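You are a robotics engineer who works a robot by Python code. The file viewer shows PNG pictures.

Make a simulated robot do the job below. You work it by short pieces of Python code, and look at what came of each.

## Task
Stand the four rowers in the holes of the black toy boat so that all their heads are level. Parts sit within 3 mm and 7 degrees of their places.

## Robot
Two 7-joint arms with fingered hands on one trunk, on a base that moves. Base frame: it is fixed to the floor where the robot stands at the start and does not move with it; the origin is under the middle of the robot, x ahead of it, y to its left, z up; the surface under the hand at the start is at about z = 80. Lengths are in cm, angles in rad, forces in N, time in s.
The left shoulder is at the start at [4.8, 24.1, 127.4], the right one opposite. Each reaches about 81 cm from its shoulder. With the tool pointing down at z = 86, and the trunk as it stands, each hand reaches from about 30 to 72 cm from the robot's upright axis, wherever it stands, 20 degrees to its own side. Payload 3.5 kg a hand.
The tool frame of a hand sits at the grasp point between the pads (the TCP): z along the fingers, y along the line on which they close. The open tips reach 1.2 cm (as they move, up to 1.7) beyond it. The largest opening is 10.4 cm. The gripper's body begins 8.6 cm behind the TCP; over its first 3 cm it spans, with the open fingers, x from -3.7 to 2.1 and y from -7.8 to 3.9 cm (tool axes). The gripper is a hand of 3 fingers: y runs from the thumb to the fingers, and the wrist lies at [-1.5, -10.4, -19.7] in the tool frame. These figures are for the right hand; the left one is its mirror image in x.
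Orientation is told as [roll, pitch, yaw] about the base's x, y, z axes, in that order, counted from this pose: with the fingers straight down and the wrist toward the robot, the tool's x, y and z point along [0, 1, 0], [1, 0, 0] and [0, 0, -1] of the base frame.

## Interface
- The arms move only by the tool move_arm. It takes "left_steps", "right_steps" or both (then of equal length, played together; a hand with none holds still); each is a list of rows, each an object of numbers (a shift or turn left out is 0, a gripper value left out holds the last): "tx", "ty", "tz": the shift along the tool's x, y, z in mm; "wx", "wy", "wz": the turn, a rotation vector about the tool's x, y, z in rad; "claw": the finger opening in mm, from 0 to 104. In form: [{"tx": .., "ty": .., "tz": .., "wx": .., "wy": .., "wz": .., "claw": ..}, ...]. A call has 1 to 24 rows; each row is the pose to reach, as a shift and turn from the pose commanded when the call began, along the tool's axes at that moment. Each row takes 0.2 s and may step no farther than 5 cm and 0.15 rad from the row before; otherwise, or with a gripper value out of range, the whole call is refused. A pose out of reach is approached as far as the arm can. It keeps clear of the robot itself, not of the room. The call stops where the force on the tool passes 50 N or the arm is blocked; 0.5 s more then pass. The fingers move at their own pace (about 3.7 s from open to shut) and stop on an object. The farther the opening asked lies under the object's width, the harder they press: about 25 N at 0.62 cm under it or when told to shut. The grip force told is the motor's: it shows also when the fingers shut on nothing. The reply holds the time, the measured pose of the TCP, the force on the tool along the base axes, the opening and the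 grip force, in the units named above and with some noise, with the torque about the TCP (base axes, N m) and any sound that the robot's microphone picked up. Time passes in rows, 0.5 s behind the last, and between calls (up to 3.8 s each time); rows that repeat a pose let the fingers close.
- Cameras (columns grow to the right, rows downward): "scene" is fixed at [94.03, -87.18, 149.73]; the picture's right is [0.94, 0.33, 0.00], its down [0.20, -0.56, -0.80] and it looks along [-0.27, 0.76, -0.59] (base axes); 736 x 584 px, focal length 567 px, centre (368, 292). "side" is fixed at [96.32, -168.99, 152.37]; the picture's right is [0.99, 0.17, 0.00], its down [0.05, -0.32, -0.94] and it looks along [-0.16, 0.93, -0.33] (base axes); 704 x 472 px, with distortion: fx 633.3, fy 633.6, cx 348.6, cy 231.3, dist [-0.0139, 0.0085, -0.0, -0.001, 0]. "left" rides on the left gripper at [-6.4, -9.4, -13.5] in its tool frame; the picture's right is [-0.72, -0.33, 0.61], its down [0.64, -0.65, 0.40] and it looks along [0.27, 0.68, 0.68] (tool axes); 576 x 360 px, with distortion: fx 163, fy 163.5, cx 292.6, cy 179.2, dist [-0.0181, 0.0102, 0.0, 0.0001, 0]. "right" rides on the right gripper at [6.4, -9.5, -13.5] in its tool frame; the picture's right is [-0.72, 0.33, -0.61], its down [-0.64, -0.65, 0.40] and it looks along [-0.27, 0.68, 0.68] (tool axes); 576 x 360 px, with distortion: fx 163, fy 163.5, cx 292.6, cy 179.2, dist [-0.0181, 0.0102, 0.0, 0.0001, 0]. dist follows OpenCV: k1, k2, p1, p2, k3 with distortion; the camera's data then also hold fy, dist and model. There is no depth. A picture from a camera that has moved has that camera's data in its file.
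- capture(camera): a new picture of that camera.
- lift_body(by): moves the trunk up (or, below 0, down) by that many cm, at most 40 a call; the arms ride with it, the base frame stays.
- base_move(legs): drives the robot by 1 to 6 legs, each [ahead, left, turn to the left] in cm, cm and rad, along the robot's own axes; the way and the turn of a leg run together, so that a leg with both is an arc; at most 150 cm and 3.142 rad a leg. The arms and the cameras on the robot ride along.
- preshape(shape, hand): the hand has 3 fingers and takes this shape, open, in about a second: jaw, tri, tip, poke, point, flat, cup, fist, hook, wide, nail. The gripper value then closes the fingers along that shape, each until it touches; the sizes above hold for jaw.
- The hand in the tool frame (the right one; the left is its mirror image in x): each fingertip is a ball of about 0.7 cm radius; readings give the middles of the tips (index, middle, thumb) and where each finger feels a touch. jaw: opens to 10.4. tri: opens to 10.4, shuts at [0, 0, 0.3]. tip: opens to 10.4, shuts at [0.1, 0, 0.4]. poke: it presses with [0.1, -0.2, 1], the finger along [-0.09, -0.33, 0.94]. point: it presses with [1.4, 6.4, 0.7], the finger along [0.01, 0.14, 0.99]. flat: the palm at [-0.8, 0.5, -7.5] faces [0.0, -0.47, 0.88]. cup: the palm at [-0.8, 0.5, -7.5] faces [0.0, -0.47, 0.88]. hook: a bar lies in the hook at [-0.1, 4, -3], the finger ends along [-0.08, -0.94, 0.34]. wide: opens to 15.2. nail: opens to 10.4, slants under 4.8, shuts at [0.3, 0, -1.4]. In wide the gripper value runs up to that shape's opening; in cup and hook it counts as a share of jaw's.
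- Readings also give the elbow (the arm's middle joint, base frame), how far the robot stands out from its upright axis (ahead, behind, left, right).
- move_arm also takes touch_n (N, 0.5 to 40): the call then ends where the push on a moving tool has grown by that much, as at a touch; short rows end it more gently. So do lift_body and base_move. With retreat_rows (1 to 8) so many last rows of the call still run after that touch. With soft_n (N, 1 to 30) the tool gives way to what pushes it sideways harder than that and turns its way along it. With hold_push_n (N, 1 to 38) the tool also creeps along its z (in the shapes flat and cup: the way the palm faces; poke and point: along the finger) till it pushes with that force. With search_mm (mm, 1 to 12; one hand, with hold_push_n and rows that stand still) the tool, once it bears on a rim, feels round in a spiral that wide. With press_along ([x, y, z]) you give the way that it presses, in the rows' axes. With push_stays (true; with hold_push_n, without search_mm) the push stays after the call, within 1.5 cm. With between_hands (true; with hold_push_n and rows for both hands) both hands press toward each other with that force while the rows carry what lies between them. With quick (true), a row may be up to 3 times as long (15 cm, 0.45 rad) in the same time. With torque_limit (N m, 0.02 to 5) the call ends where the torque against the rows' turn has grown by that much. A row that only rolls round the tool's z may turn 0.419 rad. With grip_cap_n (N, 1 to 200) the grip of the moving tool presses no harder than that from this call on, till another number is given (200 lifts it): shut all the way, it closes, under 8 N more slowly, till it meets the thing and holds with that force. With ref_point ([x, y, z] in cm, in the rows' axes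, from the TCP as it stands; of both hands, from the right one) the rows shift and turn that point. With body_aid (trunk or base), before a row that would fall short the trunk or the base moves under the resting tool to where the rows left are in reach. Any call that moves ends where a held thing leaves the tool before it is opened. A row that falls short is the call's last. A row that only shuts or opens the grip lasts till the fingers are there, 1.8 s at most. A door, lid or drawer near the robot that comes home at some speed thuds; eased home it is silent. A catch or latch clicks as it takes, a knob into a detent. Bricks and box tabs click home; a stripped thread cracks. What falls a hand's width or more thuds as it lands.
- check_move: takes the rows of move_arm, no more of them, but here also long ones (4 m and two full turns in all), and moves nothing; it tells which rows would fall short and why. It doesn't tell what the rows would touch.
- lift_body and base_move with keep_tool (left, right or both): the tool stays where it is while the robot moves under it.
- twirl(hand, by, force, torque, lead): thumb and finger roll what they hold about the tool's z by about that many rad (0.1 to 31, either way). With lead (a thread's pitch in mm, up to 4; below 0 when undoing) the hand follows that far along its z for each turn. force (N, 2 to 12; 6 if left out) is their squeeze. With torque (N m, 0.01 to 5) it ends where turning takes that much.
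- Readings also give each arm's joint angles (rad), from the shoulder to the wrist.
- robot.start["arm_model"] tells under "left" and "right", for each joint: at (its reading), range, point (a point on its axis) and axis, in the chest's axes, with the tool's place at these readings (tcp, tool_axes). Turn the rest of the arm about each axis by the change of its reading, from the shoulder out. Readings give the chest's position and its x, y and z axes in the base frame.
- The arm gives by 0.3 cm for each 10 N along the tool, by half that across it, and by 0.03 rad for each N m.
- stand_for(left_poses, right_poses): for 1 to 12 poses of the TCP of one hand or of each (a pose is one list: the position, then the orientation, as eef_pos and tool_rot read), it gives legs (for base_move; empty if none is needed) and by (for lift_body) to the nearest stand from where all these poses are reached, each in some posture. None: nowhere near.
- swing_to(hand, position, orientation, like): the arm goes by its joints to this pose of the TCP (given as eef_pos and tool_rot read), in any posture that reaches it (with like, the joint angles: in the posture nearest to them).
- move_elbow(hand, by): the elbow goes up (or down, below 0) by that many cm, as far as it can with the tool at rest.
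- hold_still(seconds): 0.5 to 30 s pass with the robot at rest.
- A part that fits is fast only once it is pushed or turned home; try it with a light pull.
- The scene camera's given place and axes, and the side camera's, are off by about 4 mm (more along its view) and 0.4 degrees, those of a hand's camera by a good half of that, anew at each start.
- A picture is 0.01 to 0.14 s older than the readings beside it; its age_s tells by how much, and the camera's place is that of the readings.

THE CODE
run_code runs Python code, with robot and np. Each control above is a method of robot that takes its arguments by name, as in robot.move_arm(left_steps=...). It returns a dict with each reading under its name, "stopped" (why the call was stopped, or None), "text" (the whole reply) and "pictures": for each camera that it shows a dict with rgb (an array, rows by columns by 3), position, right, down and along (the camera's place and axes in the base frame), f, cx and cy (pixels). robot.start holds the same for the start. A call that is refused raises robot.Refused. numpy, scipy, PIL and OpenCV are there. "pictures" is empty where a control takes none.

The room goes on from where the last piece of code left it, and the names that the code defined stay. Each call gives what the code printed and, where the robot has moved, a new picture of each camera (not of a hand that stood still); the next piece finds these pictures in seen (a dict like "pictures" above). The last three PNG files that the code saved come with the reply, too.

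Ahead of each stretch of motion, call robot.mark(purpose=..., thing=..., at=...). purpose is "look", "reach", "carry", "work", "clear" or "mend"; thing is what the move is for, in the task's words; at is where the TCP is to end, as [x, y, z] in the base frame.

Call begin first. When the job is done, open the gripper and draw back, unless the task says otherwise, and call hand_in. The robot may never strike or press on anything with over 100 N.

Request:
begin()

```text
The code runs in /workdir/runs/start0.
time_s: 0.0
left_eef_pos: [46.59, 7.87, 104.47]
left_tool_rot: [0.0, 0.0, 0.0]
left_wrist_force: [-0.4, -0.9, -0.9]
left_torque: [0.02, 0.03, 0.0]
left_finger_gap: 10.35
left_finger_force: 0.0
left_shape: jaw
left_fingertips: [[-0.57, 5.76, 0.32], [1.17, 5.96, 0.46], [0.01, -5.9, 0.19]]
left_joint angles: [0.658, 0.021, -0.552, 2.063, -0.019, -1.995, 0.545]
left_elbow: [23.42, 23.29, 103.64]
right_eef_pos: [45.15, -35.1, 108.45]
right_tool_rot: [-0.001, 0.0, 0.002]
right_wrist_force: [0.3, 0.1, -0.8]
right_torque: [-0.02, 0.02, 0.01]
right_finger_gap: 10.34
right_finger_force: 0.0
right_shape: jaw
right_fingertips: [[0.61, 5.9, 0.29], [-1.2, 5.95, 0.5], [-0.02, -5.91, 0.22]]
right_joint angles: [0.602, 1.189, -0.314, 2.162, 1.005, -1.445, 0.665]
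right_elbow: [13.14, -51.84, 118.5]
trunk travel left (down, up): [-37.0, 38.4]
robot x, y, heading: [-0.08, 0.27, 0.002]
stands out: [54.2, 24.0, 30.4, 59.3]
chest position: [2.78, 0.06, 127.61]
chest axes: [[0.9969, 0.0, -0.0784], [0.0, 1.0, 0.0], [0.0784, 0.0, 0.9969]]
at 0 s; pictures: scene, right, left, side
```

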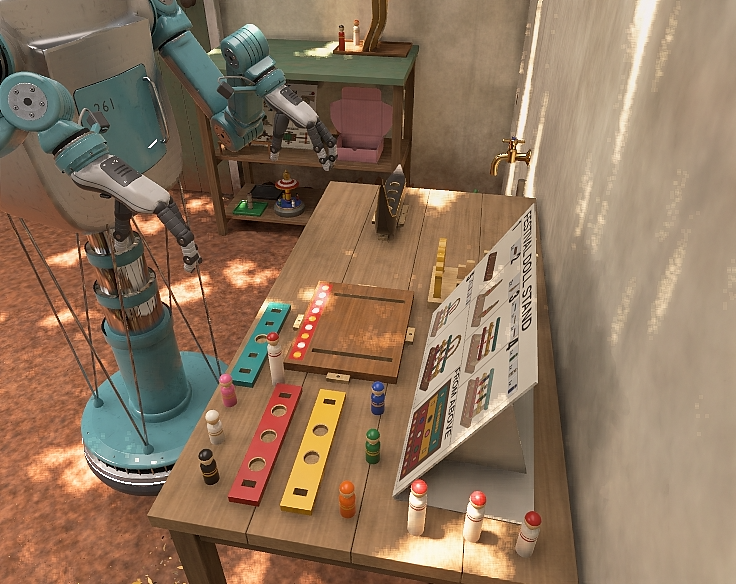

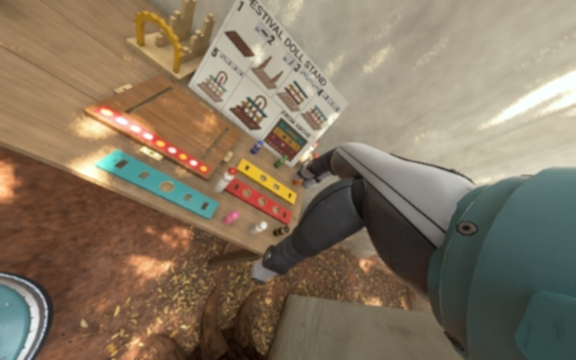

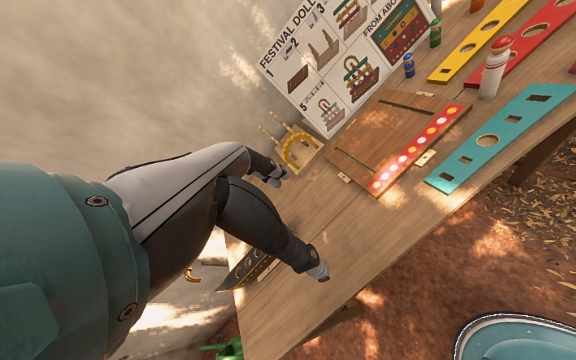

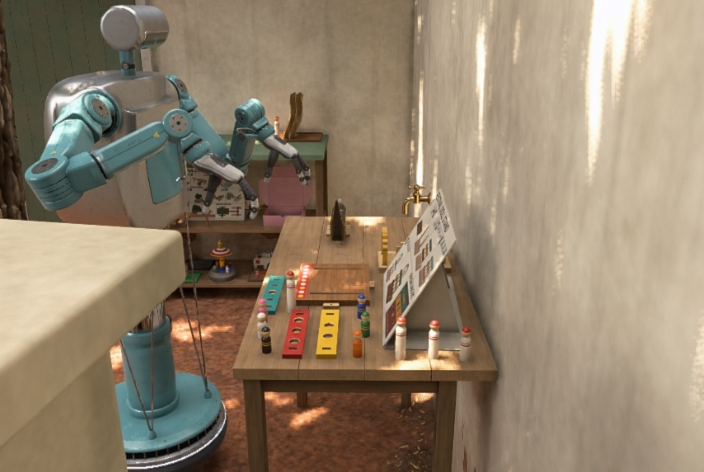

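```python
from PIL import Image
import cv2, json
P=robot.start['pictures']
for k,v in P.items():
    print(k,{a:(b if a!='rgb' else b.shape) for a,b in v.items()})
print({k:v for k,v in robot.start.items() if k not in('pictures','text')})
def crop(p,box,s,name):
    im=Image.fromarray(p['rgb'] if isinstance(p,dict) else p).crop(box)
    im=im.resize((im.width*s,im.height*s),Image.BICUBIC); im.save(name)
crop(P['scene'],(140,140,600,584),3,'a.png')
crop(P['scene'],(350,150,440,250),10,'b.png')
crop(P['side'],(220,80,500,390),4,'c.png')
```

```text
scene {'position': array([ 94.03, -87.18, 149.73]), 'right': array([0.9429, 0.333 , 0.    ]), 'down': array([ 0.1976, -0.5596, -0.8048]), 'along': array([-0.268 ,  0.7589, -0.5935]), 'f': 566.9, 'cx': 368.0, 'cy': 292.0, 'age_s': 0.057, 'rgb': (584, 736, 3)}
right {'position': array([ 35.58, -28.64, 122.05]), 'right': array([ 0.326 , -0.7177,  0.6153]), 'down': array([-0.6522, -0.642 , -0.4032]), 'along': array([ 0.6844, -0.2698, -0.6774]), 'f': 163.0, 'cx': 292.6, 'cy': 179.2, 'fy': 163.5, 'dist': array([-0.0181,  0.0102,  0.    ,  0.0001,  0.    ]), 'model': 'radial', 'age_s': 0.025, 'rgb': (360, 576, 3)}
left {'position': array([ 37.22,   1.48, 117.91]), 'right': array([-0.3248, -0.7202, -0.6131]), 'down': array([-0.6535,  0.6395, -0.405 ]), 'along': array([ 0.6837,  0.269 , -0.6783]), 'f': 163.0, 'cx': 292.6, 'cy': 179.2, 'fy': 163.5, 'dist': array([-0.0181,  0.0102,  0.    ,  0.0001,  0.    ]), 'model': 'radial', 'age_s': 0.042, 'rgb': (360, 576, 3)}
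side {'position': array([  96.32, -168.99,  152.37]), 'right': array([0.986 , 0.1668, 0.    ]), 'down': array([ 0.0548, -0.3239, -0.9445]), 'along': array([-0.1575,  0.9313, -0.3285]), 'f': 633.3, 'cx': 348.6, 'cy': 231.3, 'fy': 633.6, 'dist': array([-0.0139,  0.0085, -0.    , -0.001 ,  0.    ]), 'model': 'radial', 'age_s': 0.056, 'rgb': (472, 704, 3)}
{'stopped': None, 'time_s': 0.0, 'left_eef_pos': [46.59, 7.87, 104.47], 'left_tool_rot': [0.0, 0.0, 0.0], 'left_wrist_force': [-0.4, -0.9, -0.9], 'left_torque': [0.02, 0.03, 0.0], 'left_finger_gap': 10.35, 'left_finger_force': 0.0, 'left_shape': 'jaw', 'left_fingertips': [[-0.57, 5.76, 0.32], [1.17, 5.96, 0.46], [0.01, -5.9, 0.19]], 'left_joint angles': [0.658, 0.021, -0.552, 2.063, -0.019, -1.995, 0.545], 'left_elbow': [23.42, 23.29, 103.64], 'right_eef_pos': [45.15, -35.1, 108.45], 'right_tool_rot': [-0.001, 0.0, 0.002], 'right_wrist_force': [0.3, 0.1, -0.8], 'right_torque': [-0.02, 0.02, 0.01], 'right_finger_gap': 10.34, 'right_finger_force': 0.0, 'right_shape': 'jaw', 'right_fingertips': [[0.61, 5.9, 0.29], [-1.2, 5.95, 0.5], [-0.02, -5.91, 0.22]], 'right_joint angles': [0.602, 1.189, -0.314, 2.162, 1.005, -1.445, 0.665], 'right_elbow': [13.14, -51.84, 118.5], 'trunk travel left (down, up)': [-37.0, 38.4], 'robot x, y, heading': [-0.08, 0.27, 0.002], 'stands out': [54.2, 24.0, 30.4, 59.3], 'chest position': [2.78, 0.06, 127.61], 'chest axes': [[0.9969, 0.0, -0.0784], [0.0, 1.0, 0.0], [0.0784, 0.0, 0.9969]], 'arm_model': {'left': {'at': [0.65729, 0.02059, -0.55135, 2.0635, -0.01972, -1.99578, 0.54367], 'range': [[-1.15192, 2.96706], [-0.40143, 2.56563], [-2.56563, 2.56563], [0.03491, 2.51327], [-2.86234, 2.86234], [-2.00713, 2.00713], [-3.00197, 3.00197]], 'point': [[2.0, 17.35, 0.0], [2.0, 24.05, 0.0], [7.53, 24.24, -7.16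], [22.38, 23.17, -22.4], [27.62, 18.31, -16.36], [33.51, 9.39, -0.73], [37.15, 9.4, -4.85]], 'axis': [[0.0, -1.0, 0.0], [0.7917, 0.0, 0.6109], [-0.6108, -0.0206, 0.7915], [-0.4039, -0.8517, -0.3339], [-0.3111, 0.4712, -0.8254], [-0.3869, -0.856, -0.3428], [-0.6626, -0.0004, 0.7489]], 'slides': [False, False, False, False, False, False, False], 'tcp': [45.47, 7.89, -19.58], 'tool_axes': [[-0.0006, 1.0, 0.0], [0.9969, 0.0006, 0.0785], [0.0785, 0.0001, -0.9969]]}, 'right': {'at': [0.60144, 1.18839, -0.31398, 2.16229, 1.00601, -1.44426, 0.66497], 'range': [[-1.15192, 2.96706], [-0.40143, 2.56563], [-2.56563, 2.56563], [0.03491, 2.51327], [-2.86234, 2.86234], [-2.00713, 2.00713], [-3.00197, 3.00197]], 'point': [[2.0, -17.35, 0.0], [2.0, -24.05, 0.0], [3.91, -32.45, -2.78], [11.09, -51.7, -8.41], [19.06, -48.27, -4.9], [31.7, -36.66, 3.09], [35.34, -36.66, -1.03]], 'axis': [[0.0, -1.0, 0.0], [-0.8245, 0.0, -0.5658], [0.2111, -0.9278, -0.3077], [-0.2446, -0.3549, 0.9023], [0.6678, 0.613, 0.4222], [0.4629, -0.7862, 0.4094], [0.6625, 0.0, -0.7491]], 'slides': [False, False, False, False, False, False, False], 'tcp': [43.65, -35.16, -15.76], 'tool_axes': [[-0.0009, 1.0, -0.0008], [0.9969, 0.0009, 0.0783], [0.0783, -0.0007, -0.9969]]}}}
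at 0 s; pictures: a.png, b.png, c.png
```

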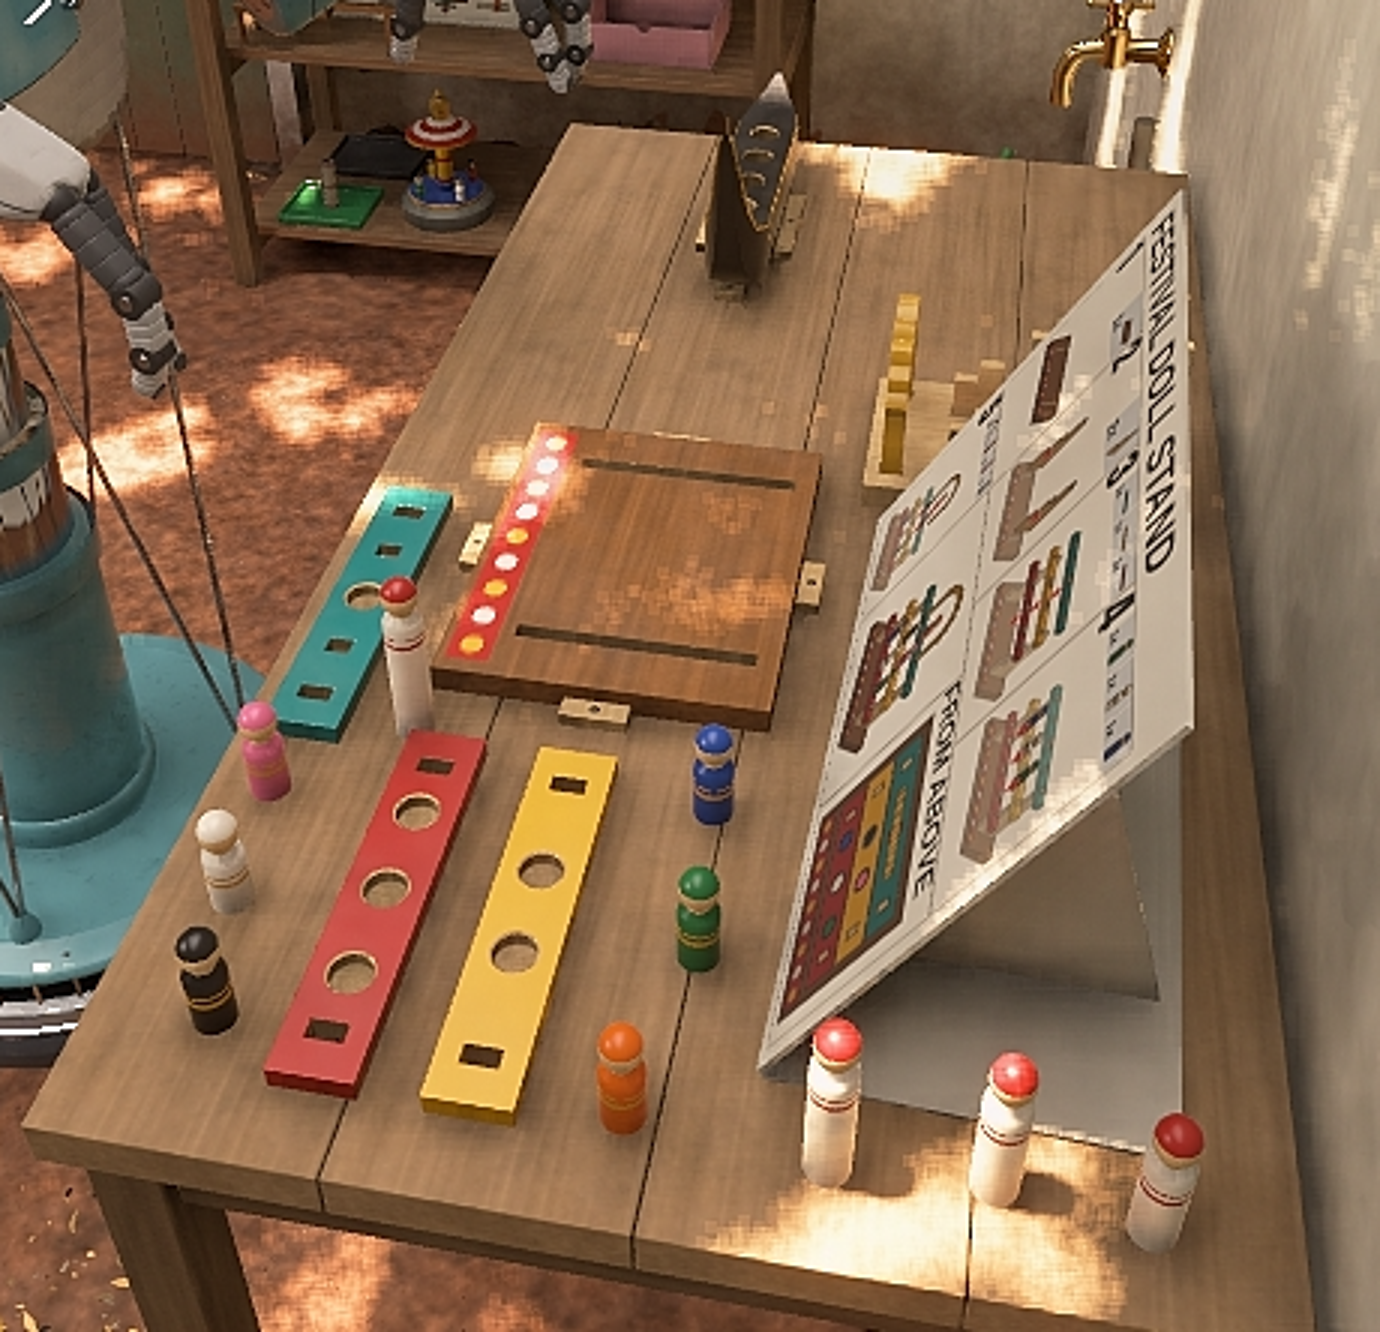

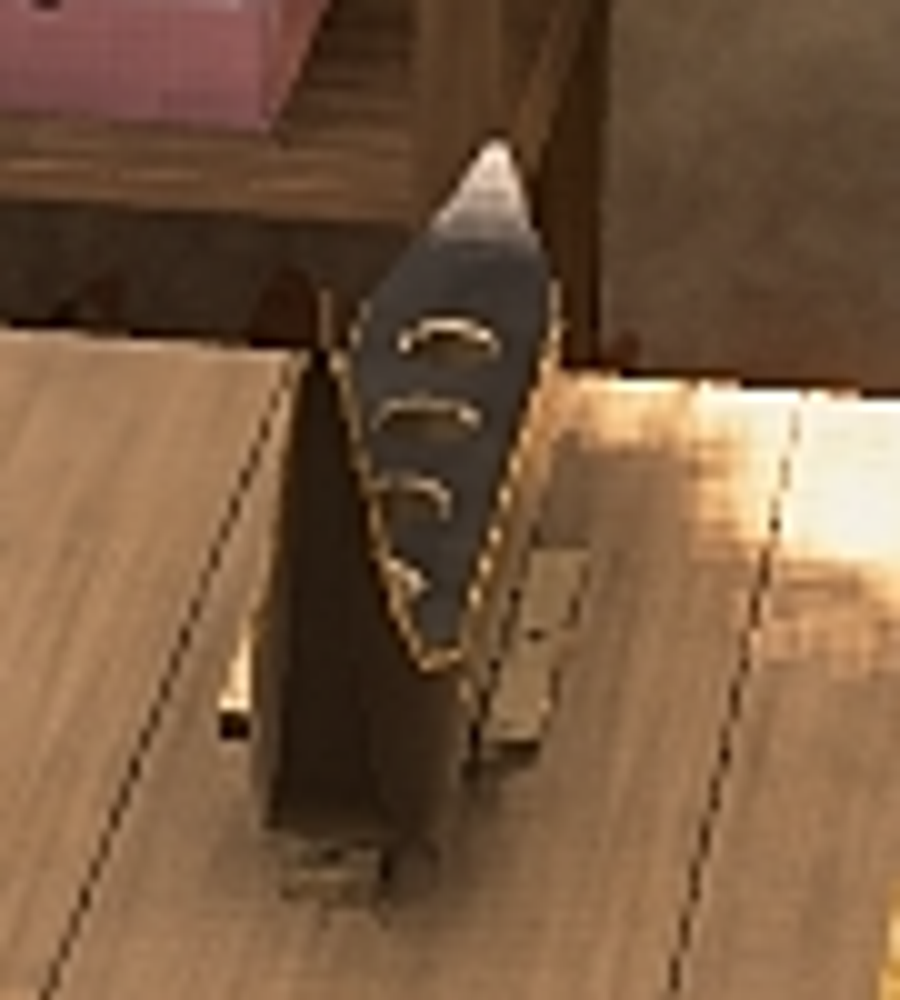

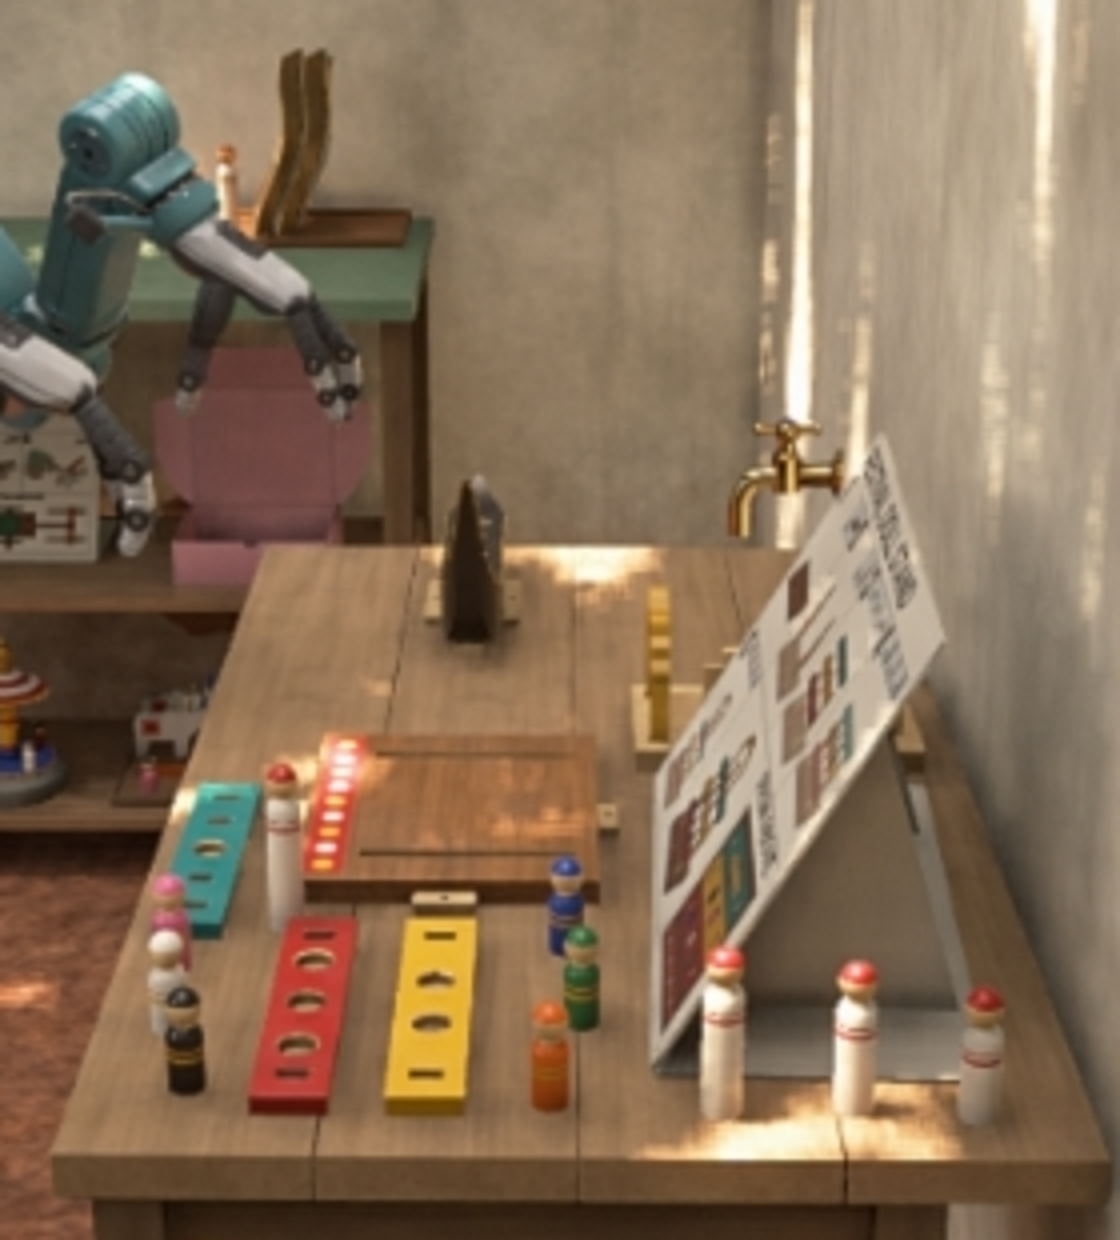

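```python
def Kof(c):
    return np.array([[c['f'],0,c['cx']],[0,c.get('fy',c['f']),c['cy']],[0,0,1.]])
def Rof(c):
    R=np.array([c['right'],c['down'],c['along']],float)
    U,S,Vt=np.linalg.svd(R); return U@Vt
def ray(c,u,v):
    d=c.get('dist',None)
    p=cv2.undistortPoints(np.array([[[u,v]]],float),Kof(c),None if d is None else np.array(d,float))[0,0]
    r=Rof(c).T@np.array([p[0],p[1],1.]); return r/np.linalg.norm(r)
def proj(c,X):
    X=np.atleast_2d(np.array(X,float)); Y=(X-np.array(c['position']))@Rof(c).T
    d=c.get('dist',None)
    p,_=cv2.projectPoints(Y,np.zeros(3),np.zeros(3),Kof(c),None if d is None else np.array(d,float))
    return p[:,0,:].squeeze()
def onz(c,u,v,z):
    r=ray(c,u,v); o=np.array(c['position']); return o+r*(z-o[2])/r[2]
def tri(obs):
    A=np.zeros((3,3));b=np.zeros(3)
    for c,u,v in obs:
        r=ray(c,u,v);M=np.eye(3)-np.outer(r,r);A+=M;b+=M@np.array(c['position'])
    X=np.linalg.solve(A,b)
    return X,[np.round(proj(c,X)-[u,v],1) for c,u,v in obs]
def avgcap(name,n=8):
    ims=[];c=None;cs=[]
    for i in range(n):
        c=robot.capture(camera=name)['pictures'][name]; ims.append(c['rgb'].astype(float)); cs.append(c)
    c=dict(c); c['rgbf']=np.mean(ims,0); c['rgb']=np.clip(c['rgbf']+.5,0,255).astype(np.uint8)
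    for k in('position','right','down','along'): c[k]=np.mean([x[k] for x in cs],0)
    return c
r=robot.capture(camera='scene'); print(r.keys(), r['text'])
np.set_printoptions(precision=3,suppress=True)
```

```text
dict_keys(['stopped', 'text', 'taken', 'pictures']) taken
at 0 s; pictures: none, as the robot has not moved
```

```python
S0=avgcap('scene',10); D0=avgcap('side',10); L0=avgcap('left',10); R0=avgcap('right',10)
from PIL import ImageDraw
def cropg(p,box,s,name,step=10,gamma=1.0,pts=None,mode=Image.BICUBIC,lines=None):
    a=p['rgbf'] if (isinstance(p,dict) and 'rgbf' in p) else (p['rgb'] if isinstance(p,dict) else p)
    a=(255*(np.clip(a,0,255)/255.)**gamma+.5).clip(0,255).astype(np.uint8)
    im=Image.fromarray(a).crop(box)
    im=im.resize((im.width*s,im.height*s),mode)
    d=ImageDraw.Draw(im)
    if step:
        for x in range((box[0]//step+1)*step,box[2],step):
            X=(x-box[0]+.5)*s; d.line([(X,0),(X,8)],fill=(0,255,255)); d.text((X+2,8),str(x),fill=(0,255,255))
        for y in range((box[1]//step+1)*step,box[3],step):
            Y=(y-box[1]+.5)*s; d.line([(0,Y),(8,Y)],fill=(0,255,255)); d.text((10,Y-4),str(y),fill=(0,255,255))
    if pts is not None:
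        for q in np.atleast_2d(pts):
            X=(q[0]-box[0]+.5)*s;Y=(q[1]-box[1]+.5)*s
            d.ellipse([X-1.2,Y-1.2,X+1.2,Y+1.2],fill=(0,255,0))
    if lines is not None:
        for ln,col in lines:
            d.line([((q[0]-box[0]+.5)*s,(q[1]-box[1]+.5)*s) for q in ln],fill=col)
    if name: im.save(name)
    return im
cropg(S0,(395,470,555,570),9,'a.png')
cropg(L0,(200,220,300,310),12,'b.png',gamma=.7)
cropg(D0,(385,305,485,370),14,'c.png')
```

```text
at 0 s; pictures: a.png, b.png, c.png
```

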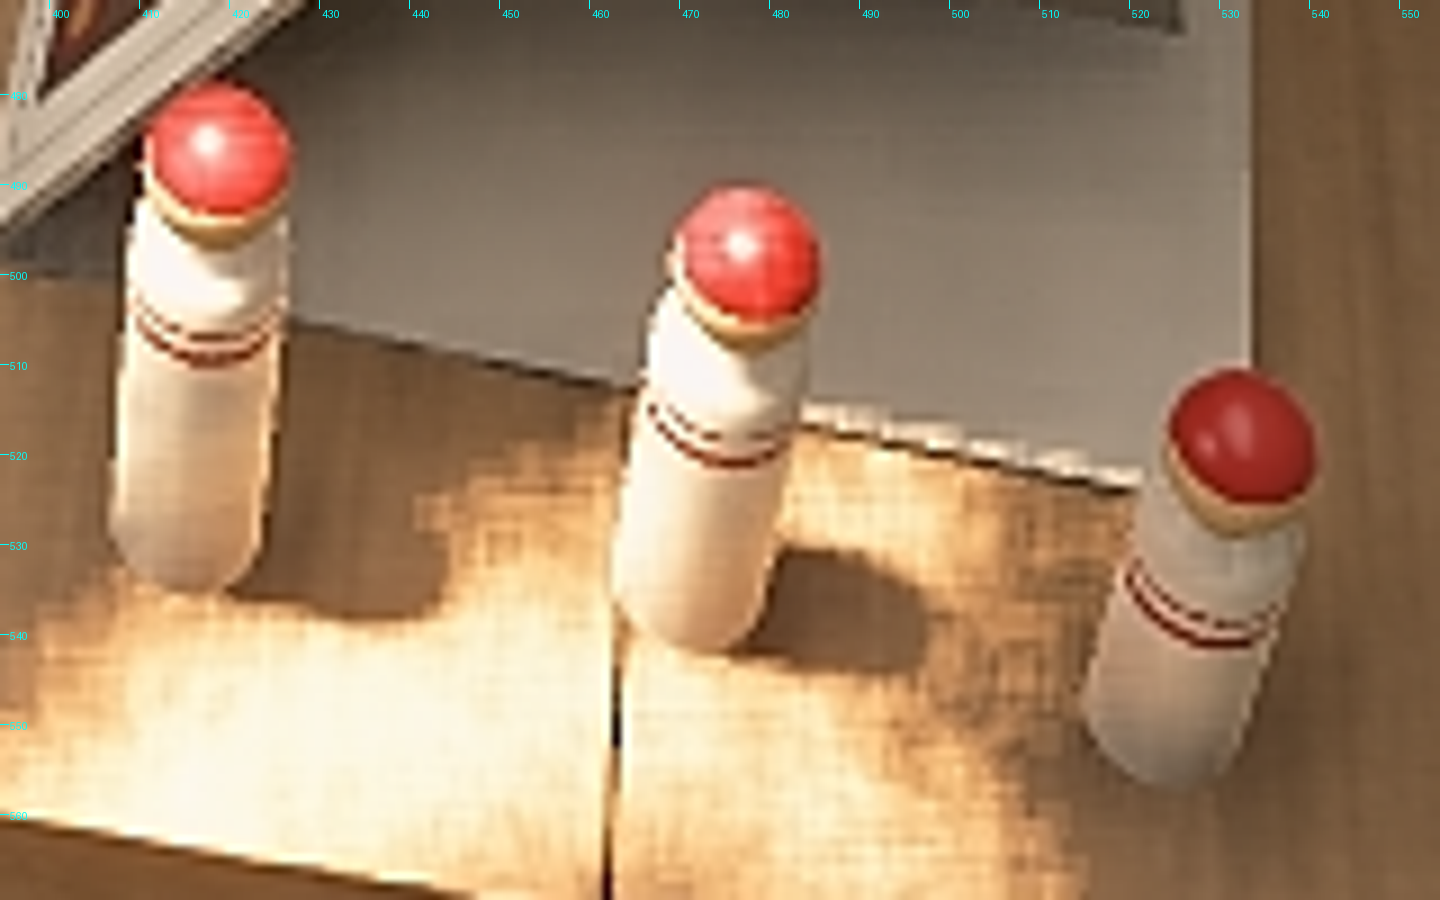

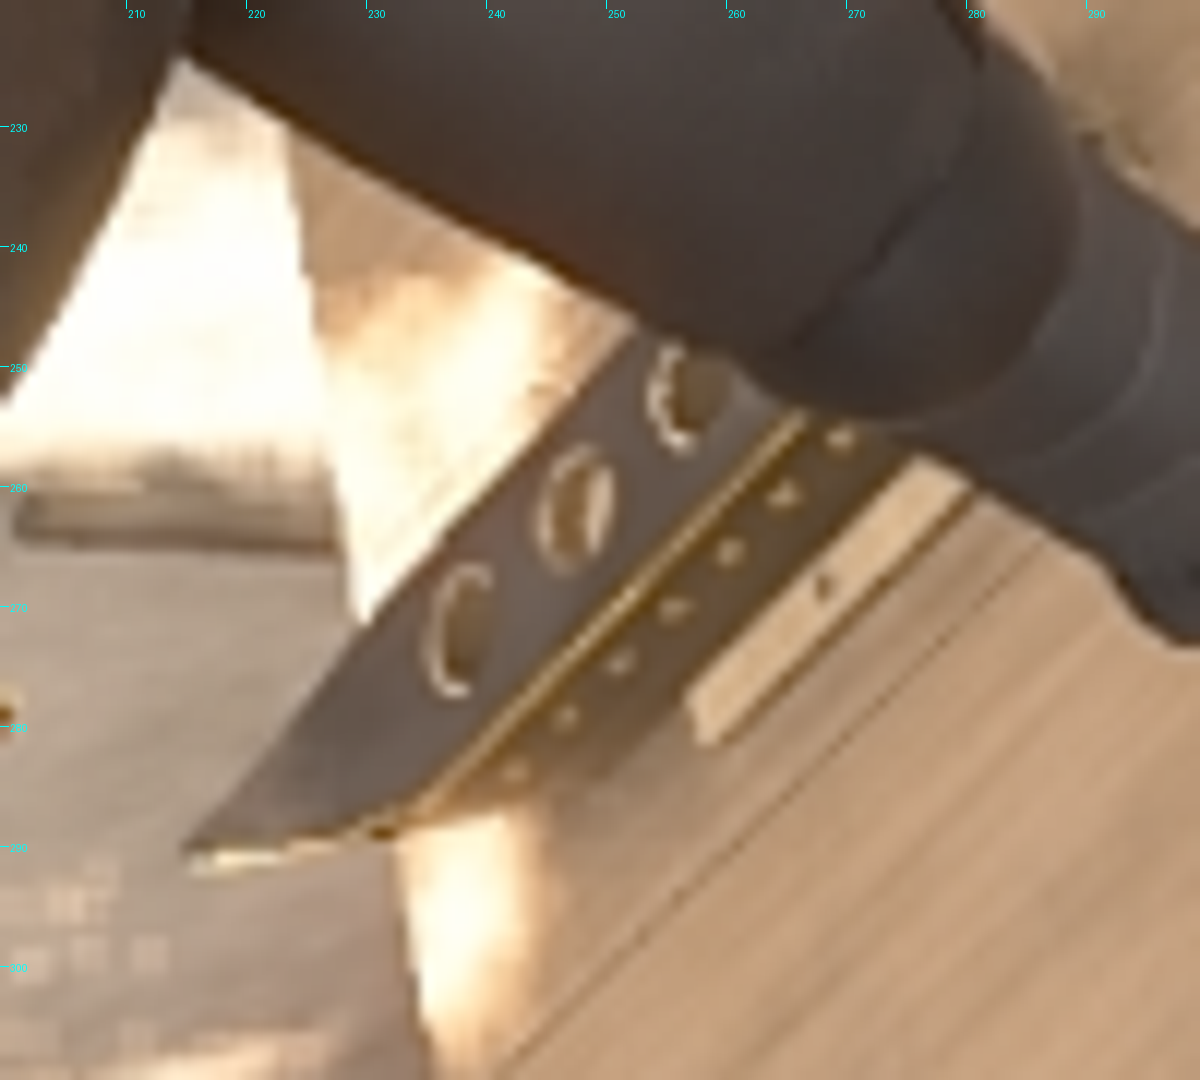

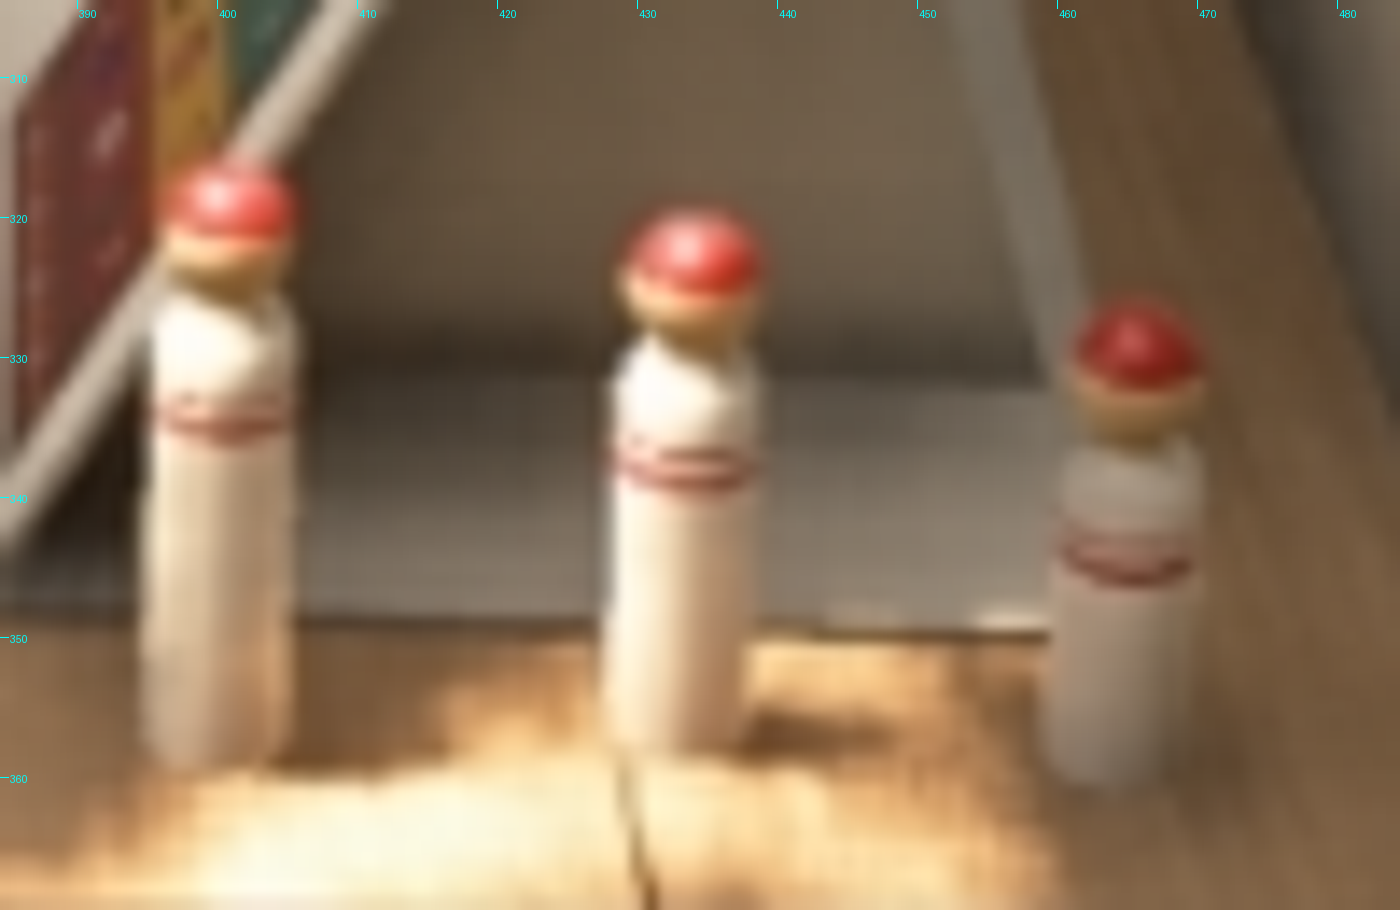

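```python
a=cropg(S0,(255,322,295,392),12,None); b=cropg(D0,(275,260,305,320),14,None); c=cropg(L0,(470,28,525,105),11,None)
def hcat(ims,name):
    W=sum(i.width for i in ims);H=max(i.height for i in ims);o=Image.new('RGB',(W,H));x=0
    for i in ims:o.paste(i,(x,0));x+=i.width
    o.save(name)
hcat([a,b,c],'a.png')
cropg(S0,(365,155,415,245),14,'b.png',gamma=.7)
cropg(R0,(180,120,340,260),8,'c.png')
for n,s,d in [('B',(418.7,487.8),(400.8,321)),('C',(477.5,499),(433.9,324.3)),('D',(532.2,519.8),(465.8,331.2))]:
    print(n,tri([(S0,*s),(D0,*d)]))
for n,s,d in [('B',(415.2,528),(399.8,357)),('C',(470.8,534.5),(432.6,356.3)),('D',(524,549),(464.2,358.5))]:
    print(n,tri([(S0,*s),(D0,*d)]),onz(S0,*s,80),onz(D0,*d,80))
```

```text
B (array([ 86.474, -45.776,  89.077]), [array([3.7, 1.4]), array([-2.2, -0.4])])
C (array([ 93.559, -44.104,  87.975]), [array([3.9, 1.1]), array([-2.2, -0.2])])
D (array([100.413, -43.762,  86.66 ]), [array([4.8, 1.1]), array([-2.6,  0.1])])
B (array([ 86.485, -45.736,  80.182]), [array([3.5, 1.3]), array([-2.2, -0.4])]) [ 85.977 -45.603  80.   ] [ 86.949 -45.508  80.   ]
C (array([ 93.607, -44.079,  80.04 ]), [array([3.8, 1.2]), array([-2.3, -0.2])]) [ 93.102 -44.061  80.   ] [ 94.11  -44.005  80.   ]
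D (array([100.496, -43.603,  79.825]), [array([4.4, 1.1]), array([-2.5,  0. ])]) [ 99.928 -43.755  80.   ] [101.038 -43.806  80.   ]
at 0 s; pictures: a.png, b.png, c.png
```

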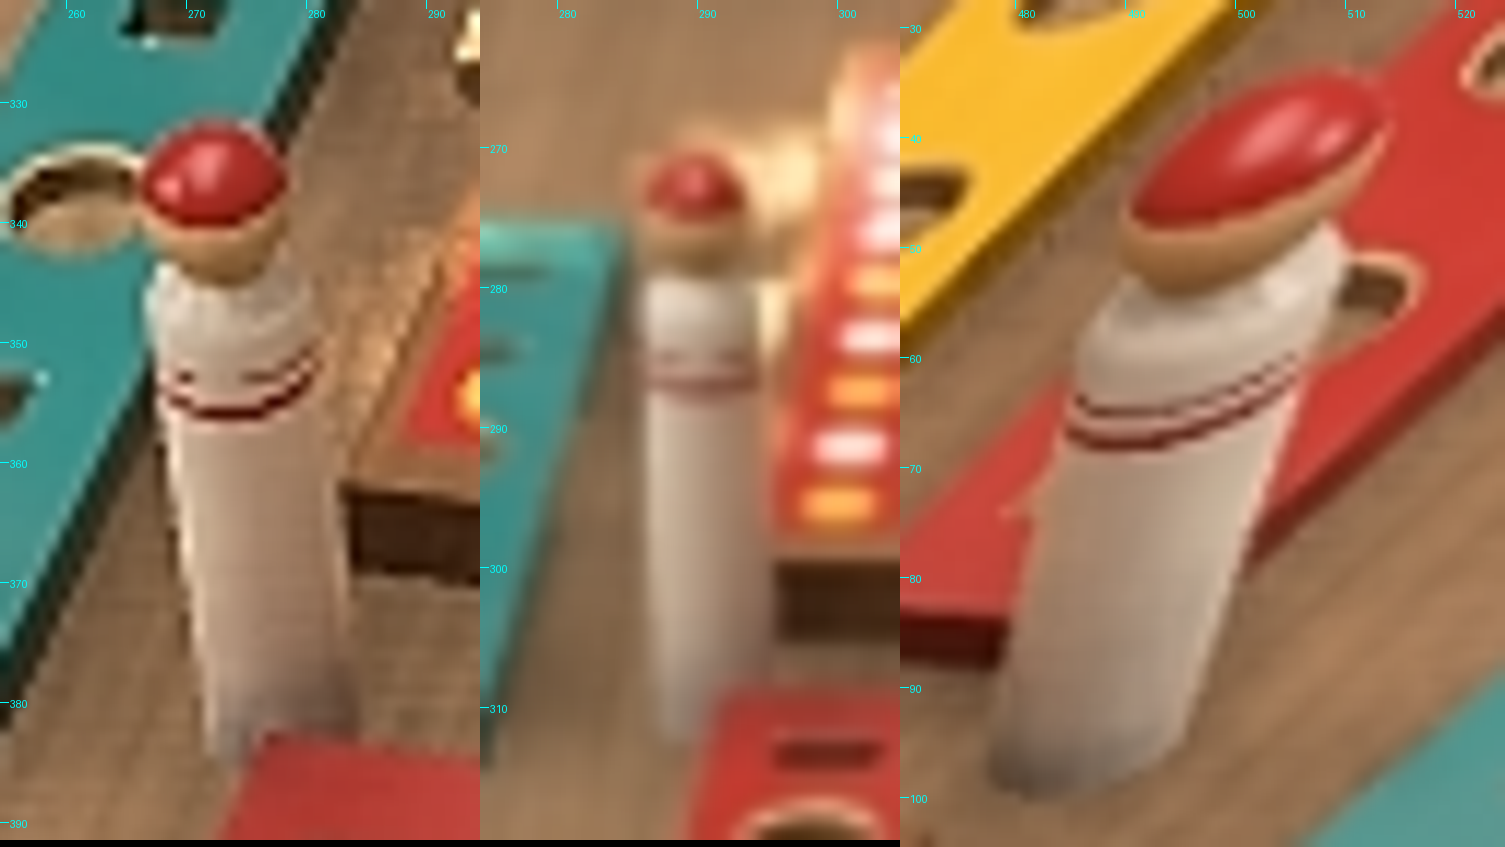

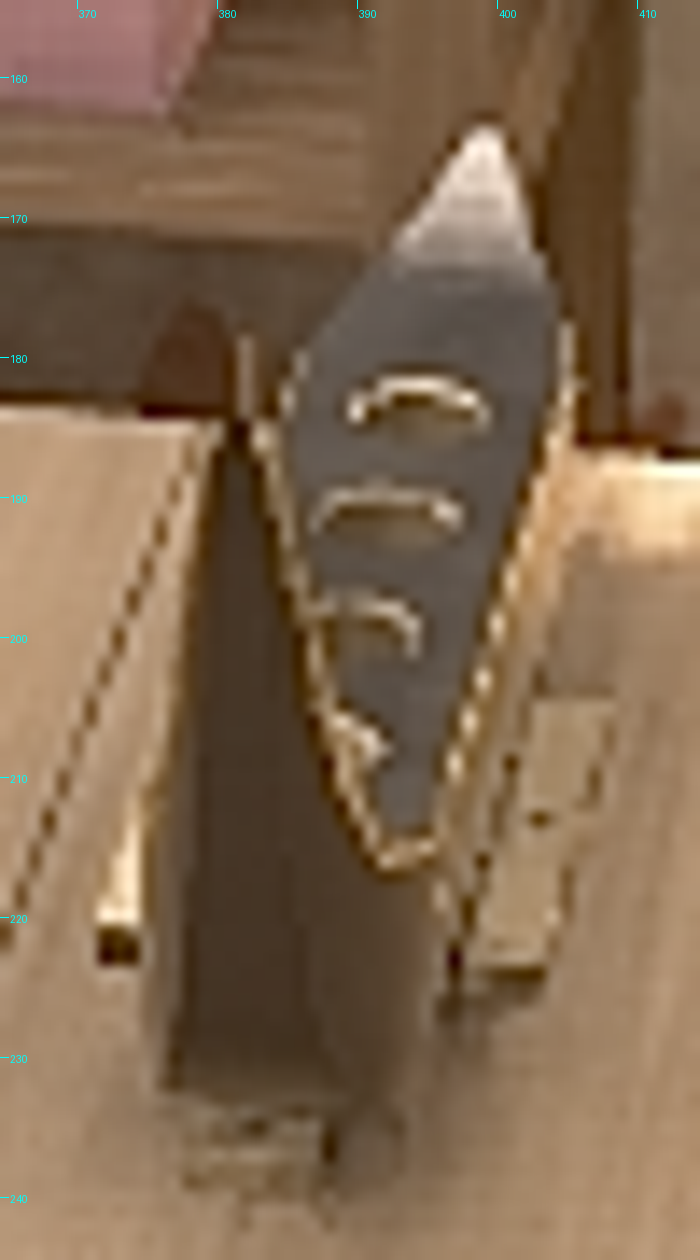

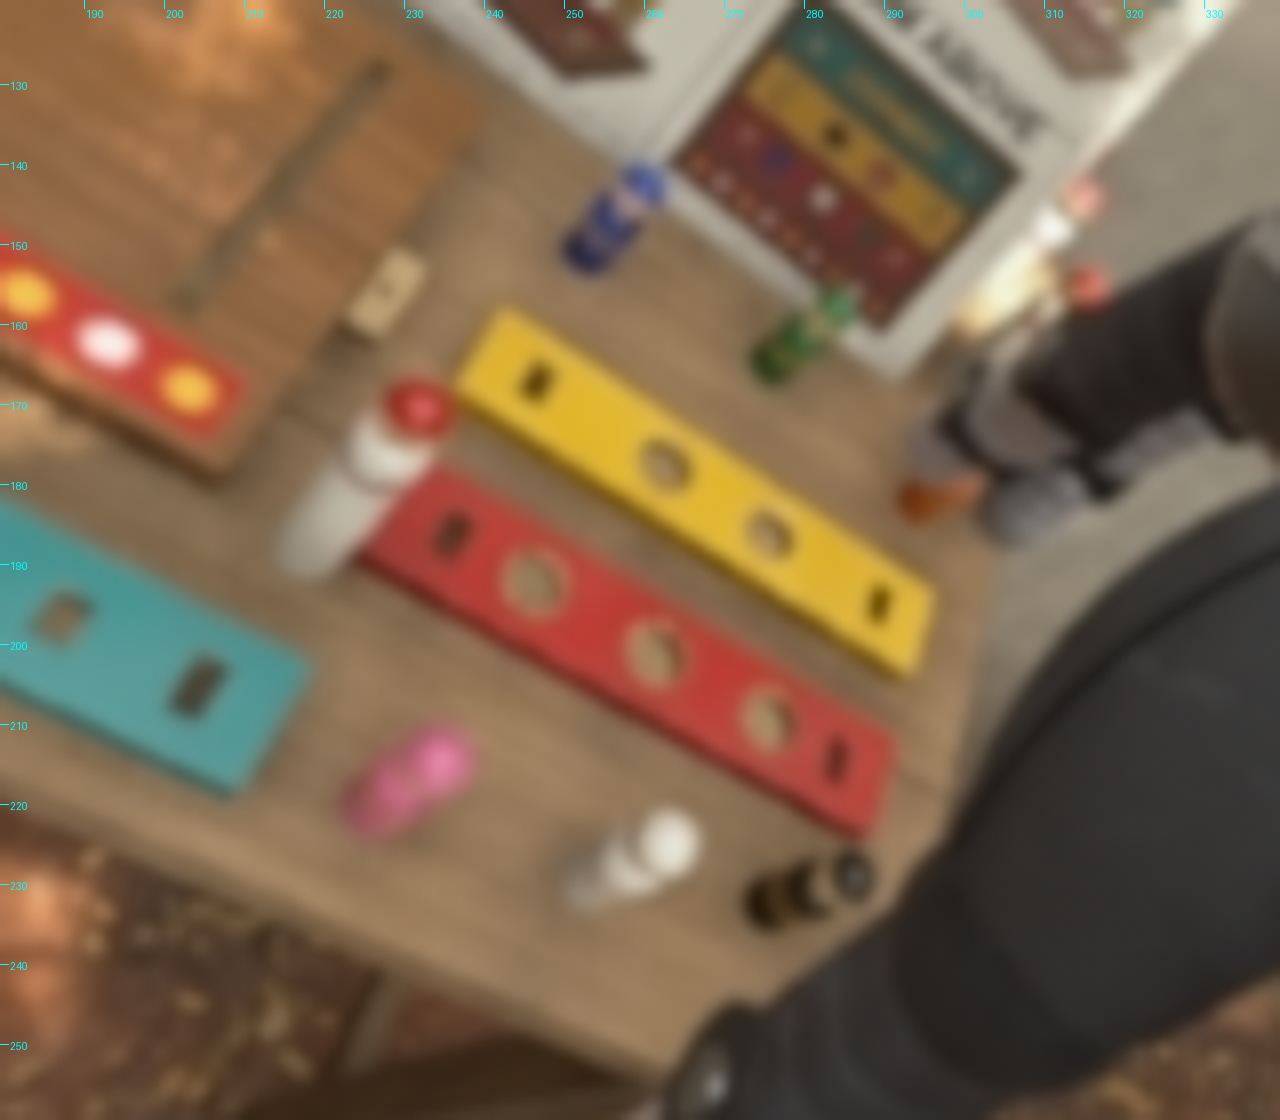

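```python
print('A head',tri([(S0,272.3,338.6),(D0,289.6,274.7),(L0,501.5,44.2),(R0,231.5,171)]))
print('A foot',onz(S0,278.3,380.5,80),onz(L0,486.7,94.5,80),onz(R0,218,187.5,80))
for s,l in [((394.3,184.3),(237.8,272)),((392.2,191.8),(247.3,262)),((389.6,199.8),(256.6,252.4))]:
    print('hole',tri([(S0,*s),(L0,*l)]))
print('bow far',tri([(S0,399,163.5),(L0,214.7,291)]))
print('bow near',tri([(S0,381.3,179),(D0,336.3,199.5)]))
for n,p in dict(c1=(148.5,514.5),c2=(330,181.5),c3=(535,198),c4=(577,584),card1=(393,497),card2=(533.5,524),pink=(229.5,401),wh=(217,438),bk=(211.5,478),org=(347.5,511),gr=(372.5,457),bl=(377.5,409)).items():
    print(n,onz(S0,*p,80))
print('card top near',tri([(S0,537.5,383),(D0,455.5,238)]))
print('card top far',tri([(S0,534,204),(D0,440,188.5)]))
print('tap',tri([(S0,493,174),(D0,405,213)]),tri([(S0,529,156),(D0,429,197)]))
cropg(S0,(220,270,430,520),6,'a.png')
cropg(L0,(310,0,576,210),6,'b.png')
cropg(D0,(240,250,400,380),9,'c.png')
```

```text
A head (array([ 57.124, -27.509,  90.007]), [array([ 2.3, -0.4]), array([-1.2,  0.3]), array([ 1.4, -0.5]), array([ 0.4, -0.2])])
A foot [ 56.568 -27.175  80.   ] [ 57.311 -27.643  80.   ] [ 57.083 -27.477  80.   ]
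hole (array([56.091, 40.929, 85.972]), [array([ 0.6, -1.1]), array([1.2, 0.1])])
hole (array([56.824, 36.817, 85.874]), [array([ 0.6, -1. ]), array([1.1, 0.1])])
hole (array([57.449, 32.86 , 85.719]), [array([ 0.8, -1.2]), array([1.3, 0.2])])
bow far (array([54.735, 48.977, 87.976]), [array([ 0.2, -0.5]), array([ 0.6, -0. ])])
bow near (array([59.873, 19.766, 96.588]), [array([2.5, 2.1]), array([-1.8, -1.3])])
c1 [ 51.432 -55.717  80.   ]
c2 [34.981 47.877 80.   ]
c3 [90.543 56.782 80.   ]
c4 [106.579 -46.132  80.   ]
card1 [ 81.814 -42.15   80.   ]
card2 [100.69  -39.798  80.   ]
pink [ 51.127 -34.066  80.   ]
wh [ 53.254 -41.37   80.   ]
bk [ 56.344 -47.877  80.   ]
org [ 76.624 -46.266  80.   ]
gr [ 76.929 -36.748  80.   ]
bl [ 74.622 -27.605  80.   ]
card top near (array([ 97.153, -42.121, 107.41 ]), [array([4.5, 0.7]), array([-2.2,  0.1])])
card top far (array([ 92.525,  -0.878, 106.853]), [array([3.5, 0.6]), array([-2.1, -0.1])])
tap (array([76.702, 82.975, 73.139]), [array([2.5, 1. ]), array([-2. , -0.6])]) (array([86.395, 85.387, 79.706]), [array([2.2, 0.5]), array([-1.7, -0.2])])
at 0 s; pictures: a.png, b.png, c.png
```

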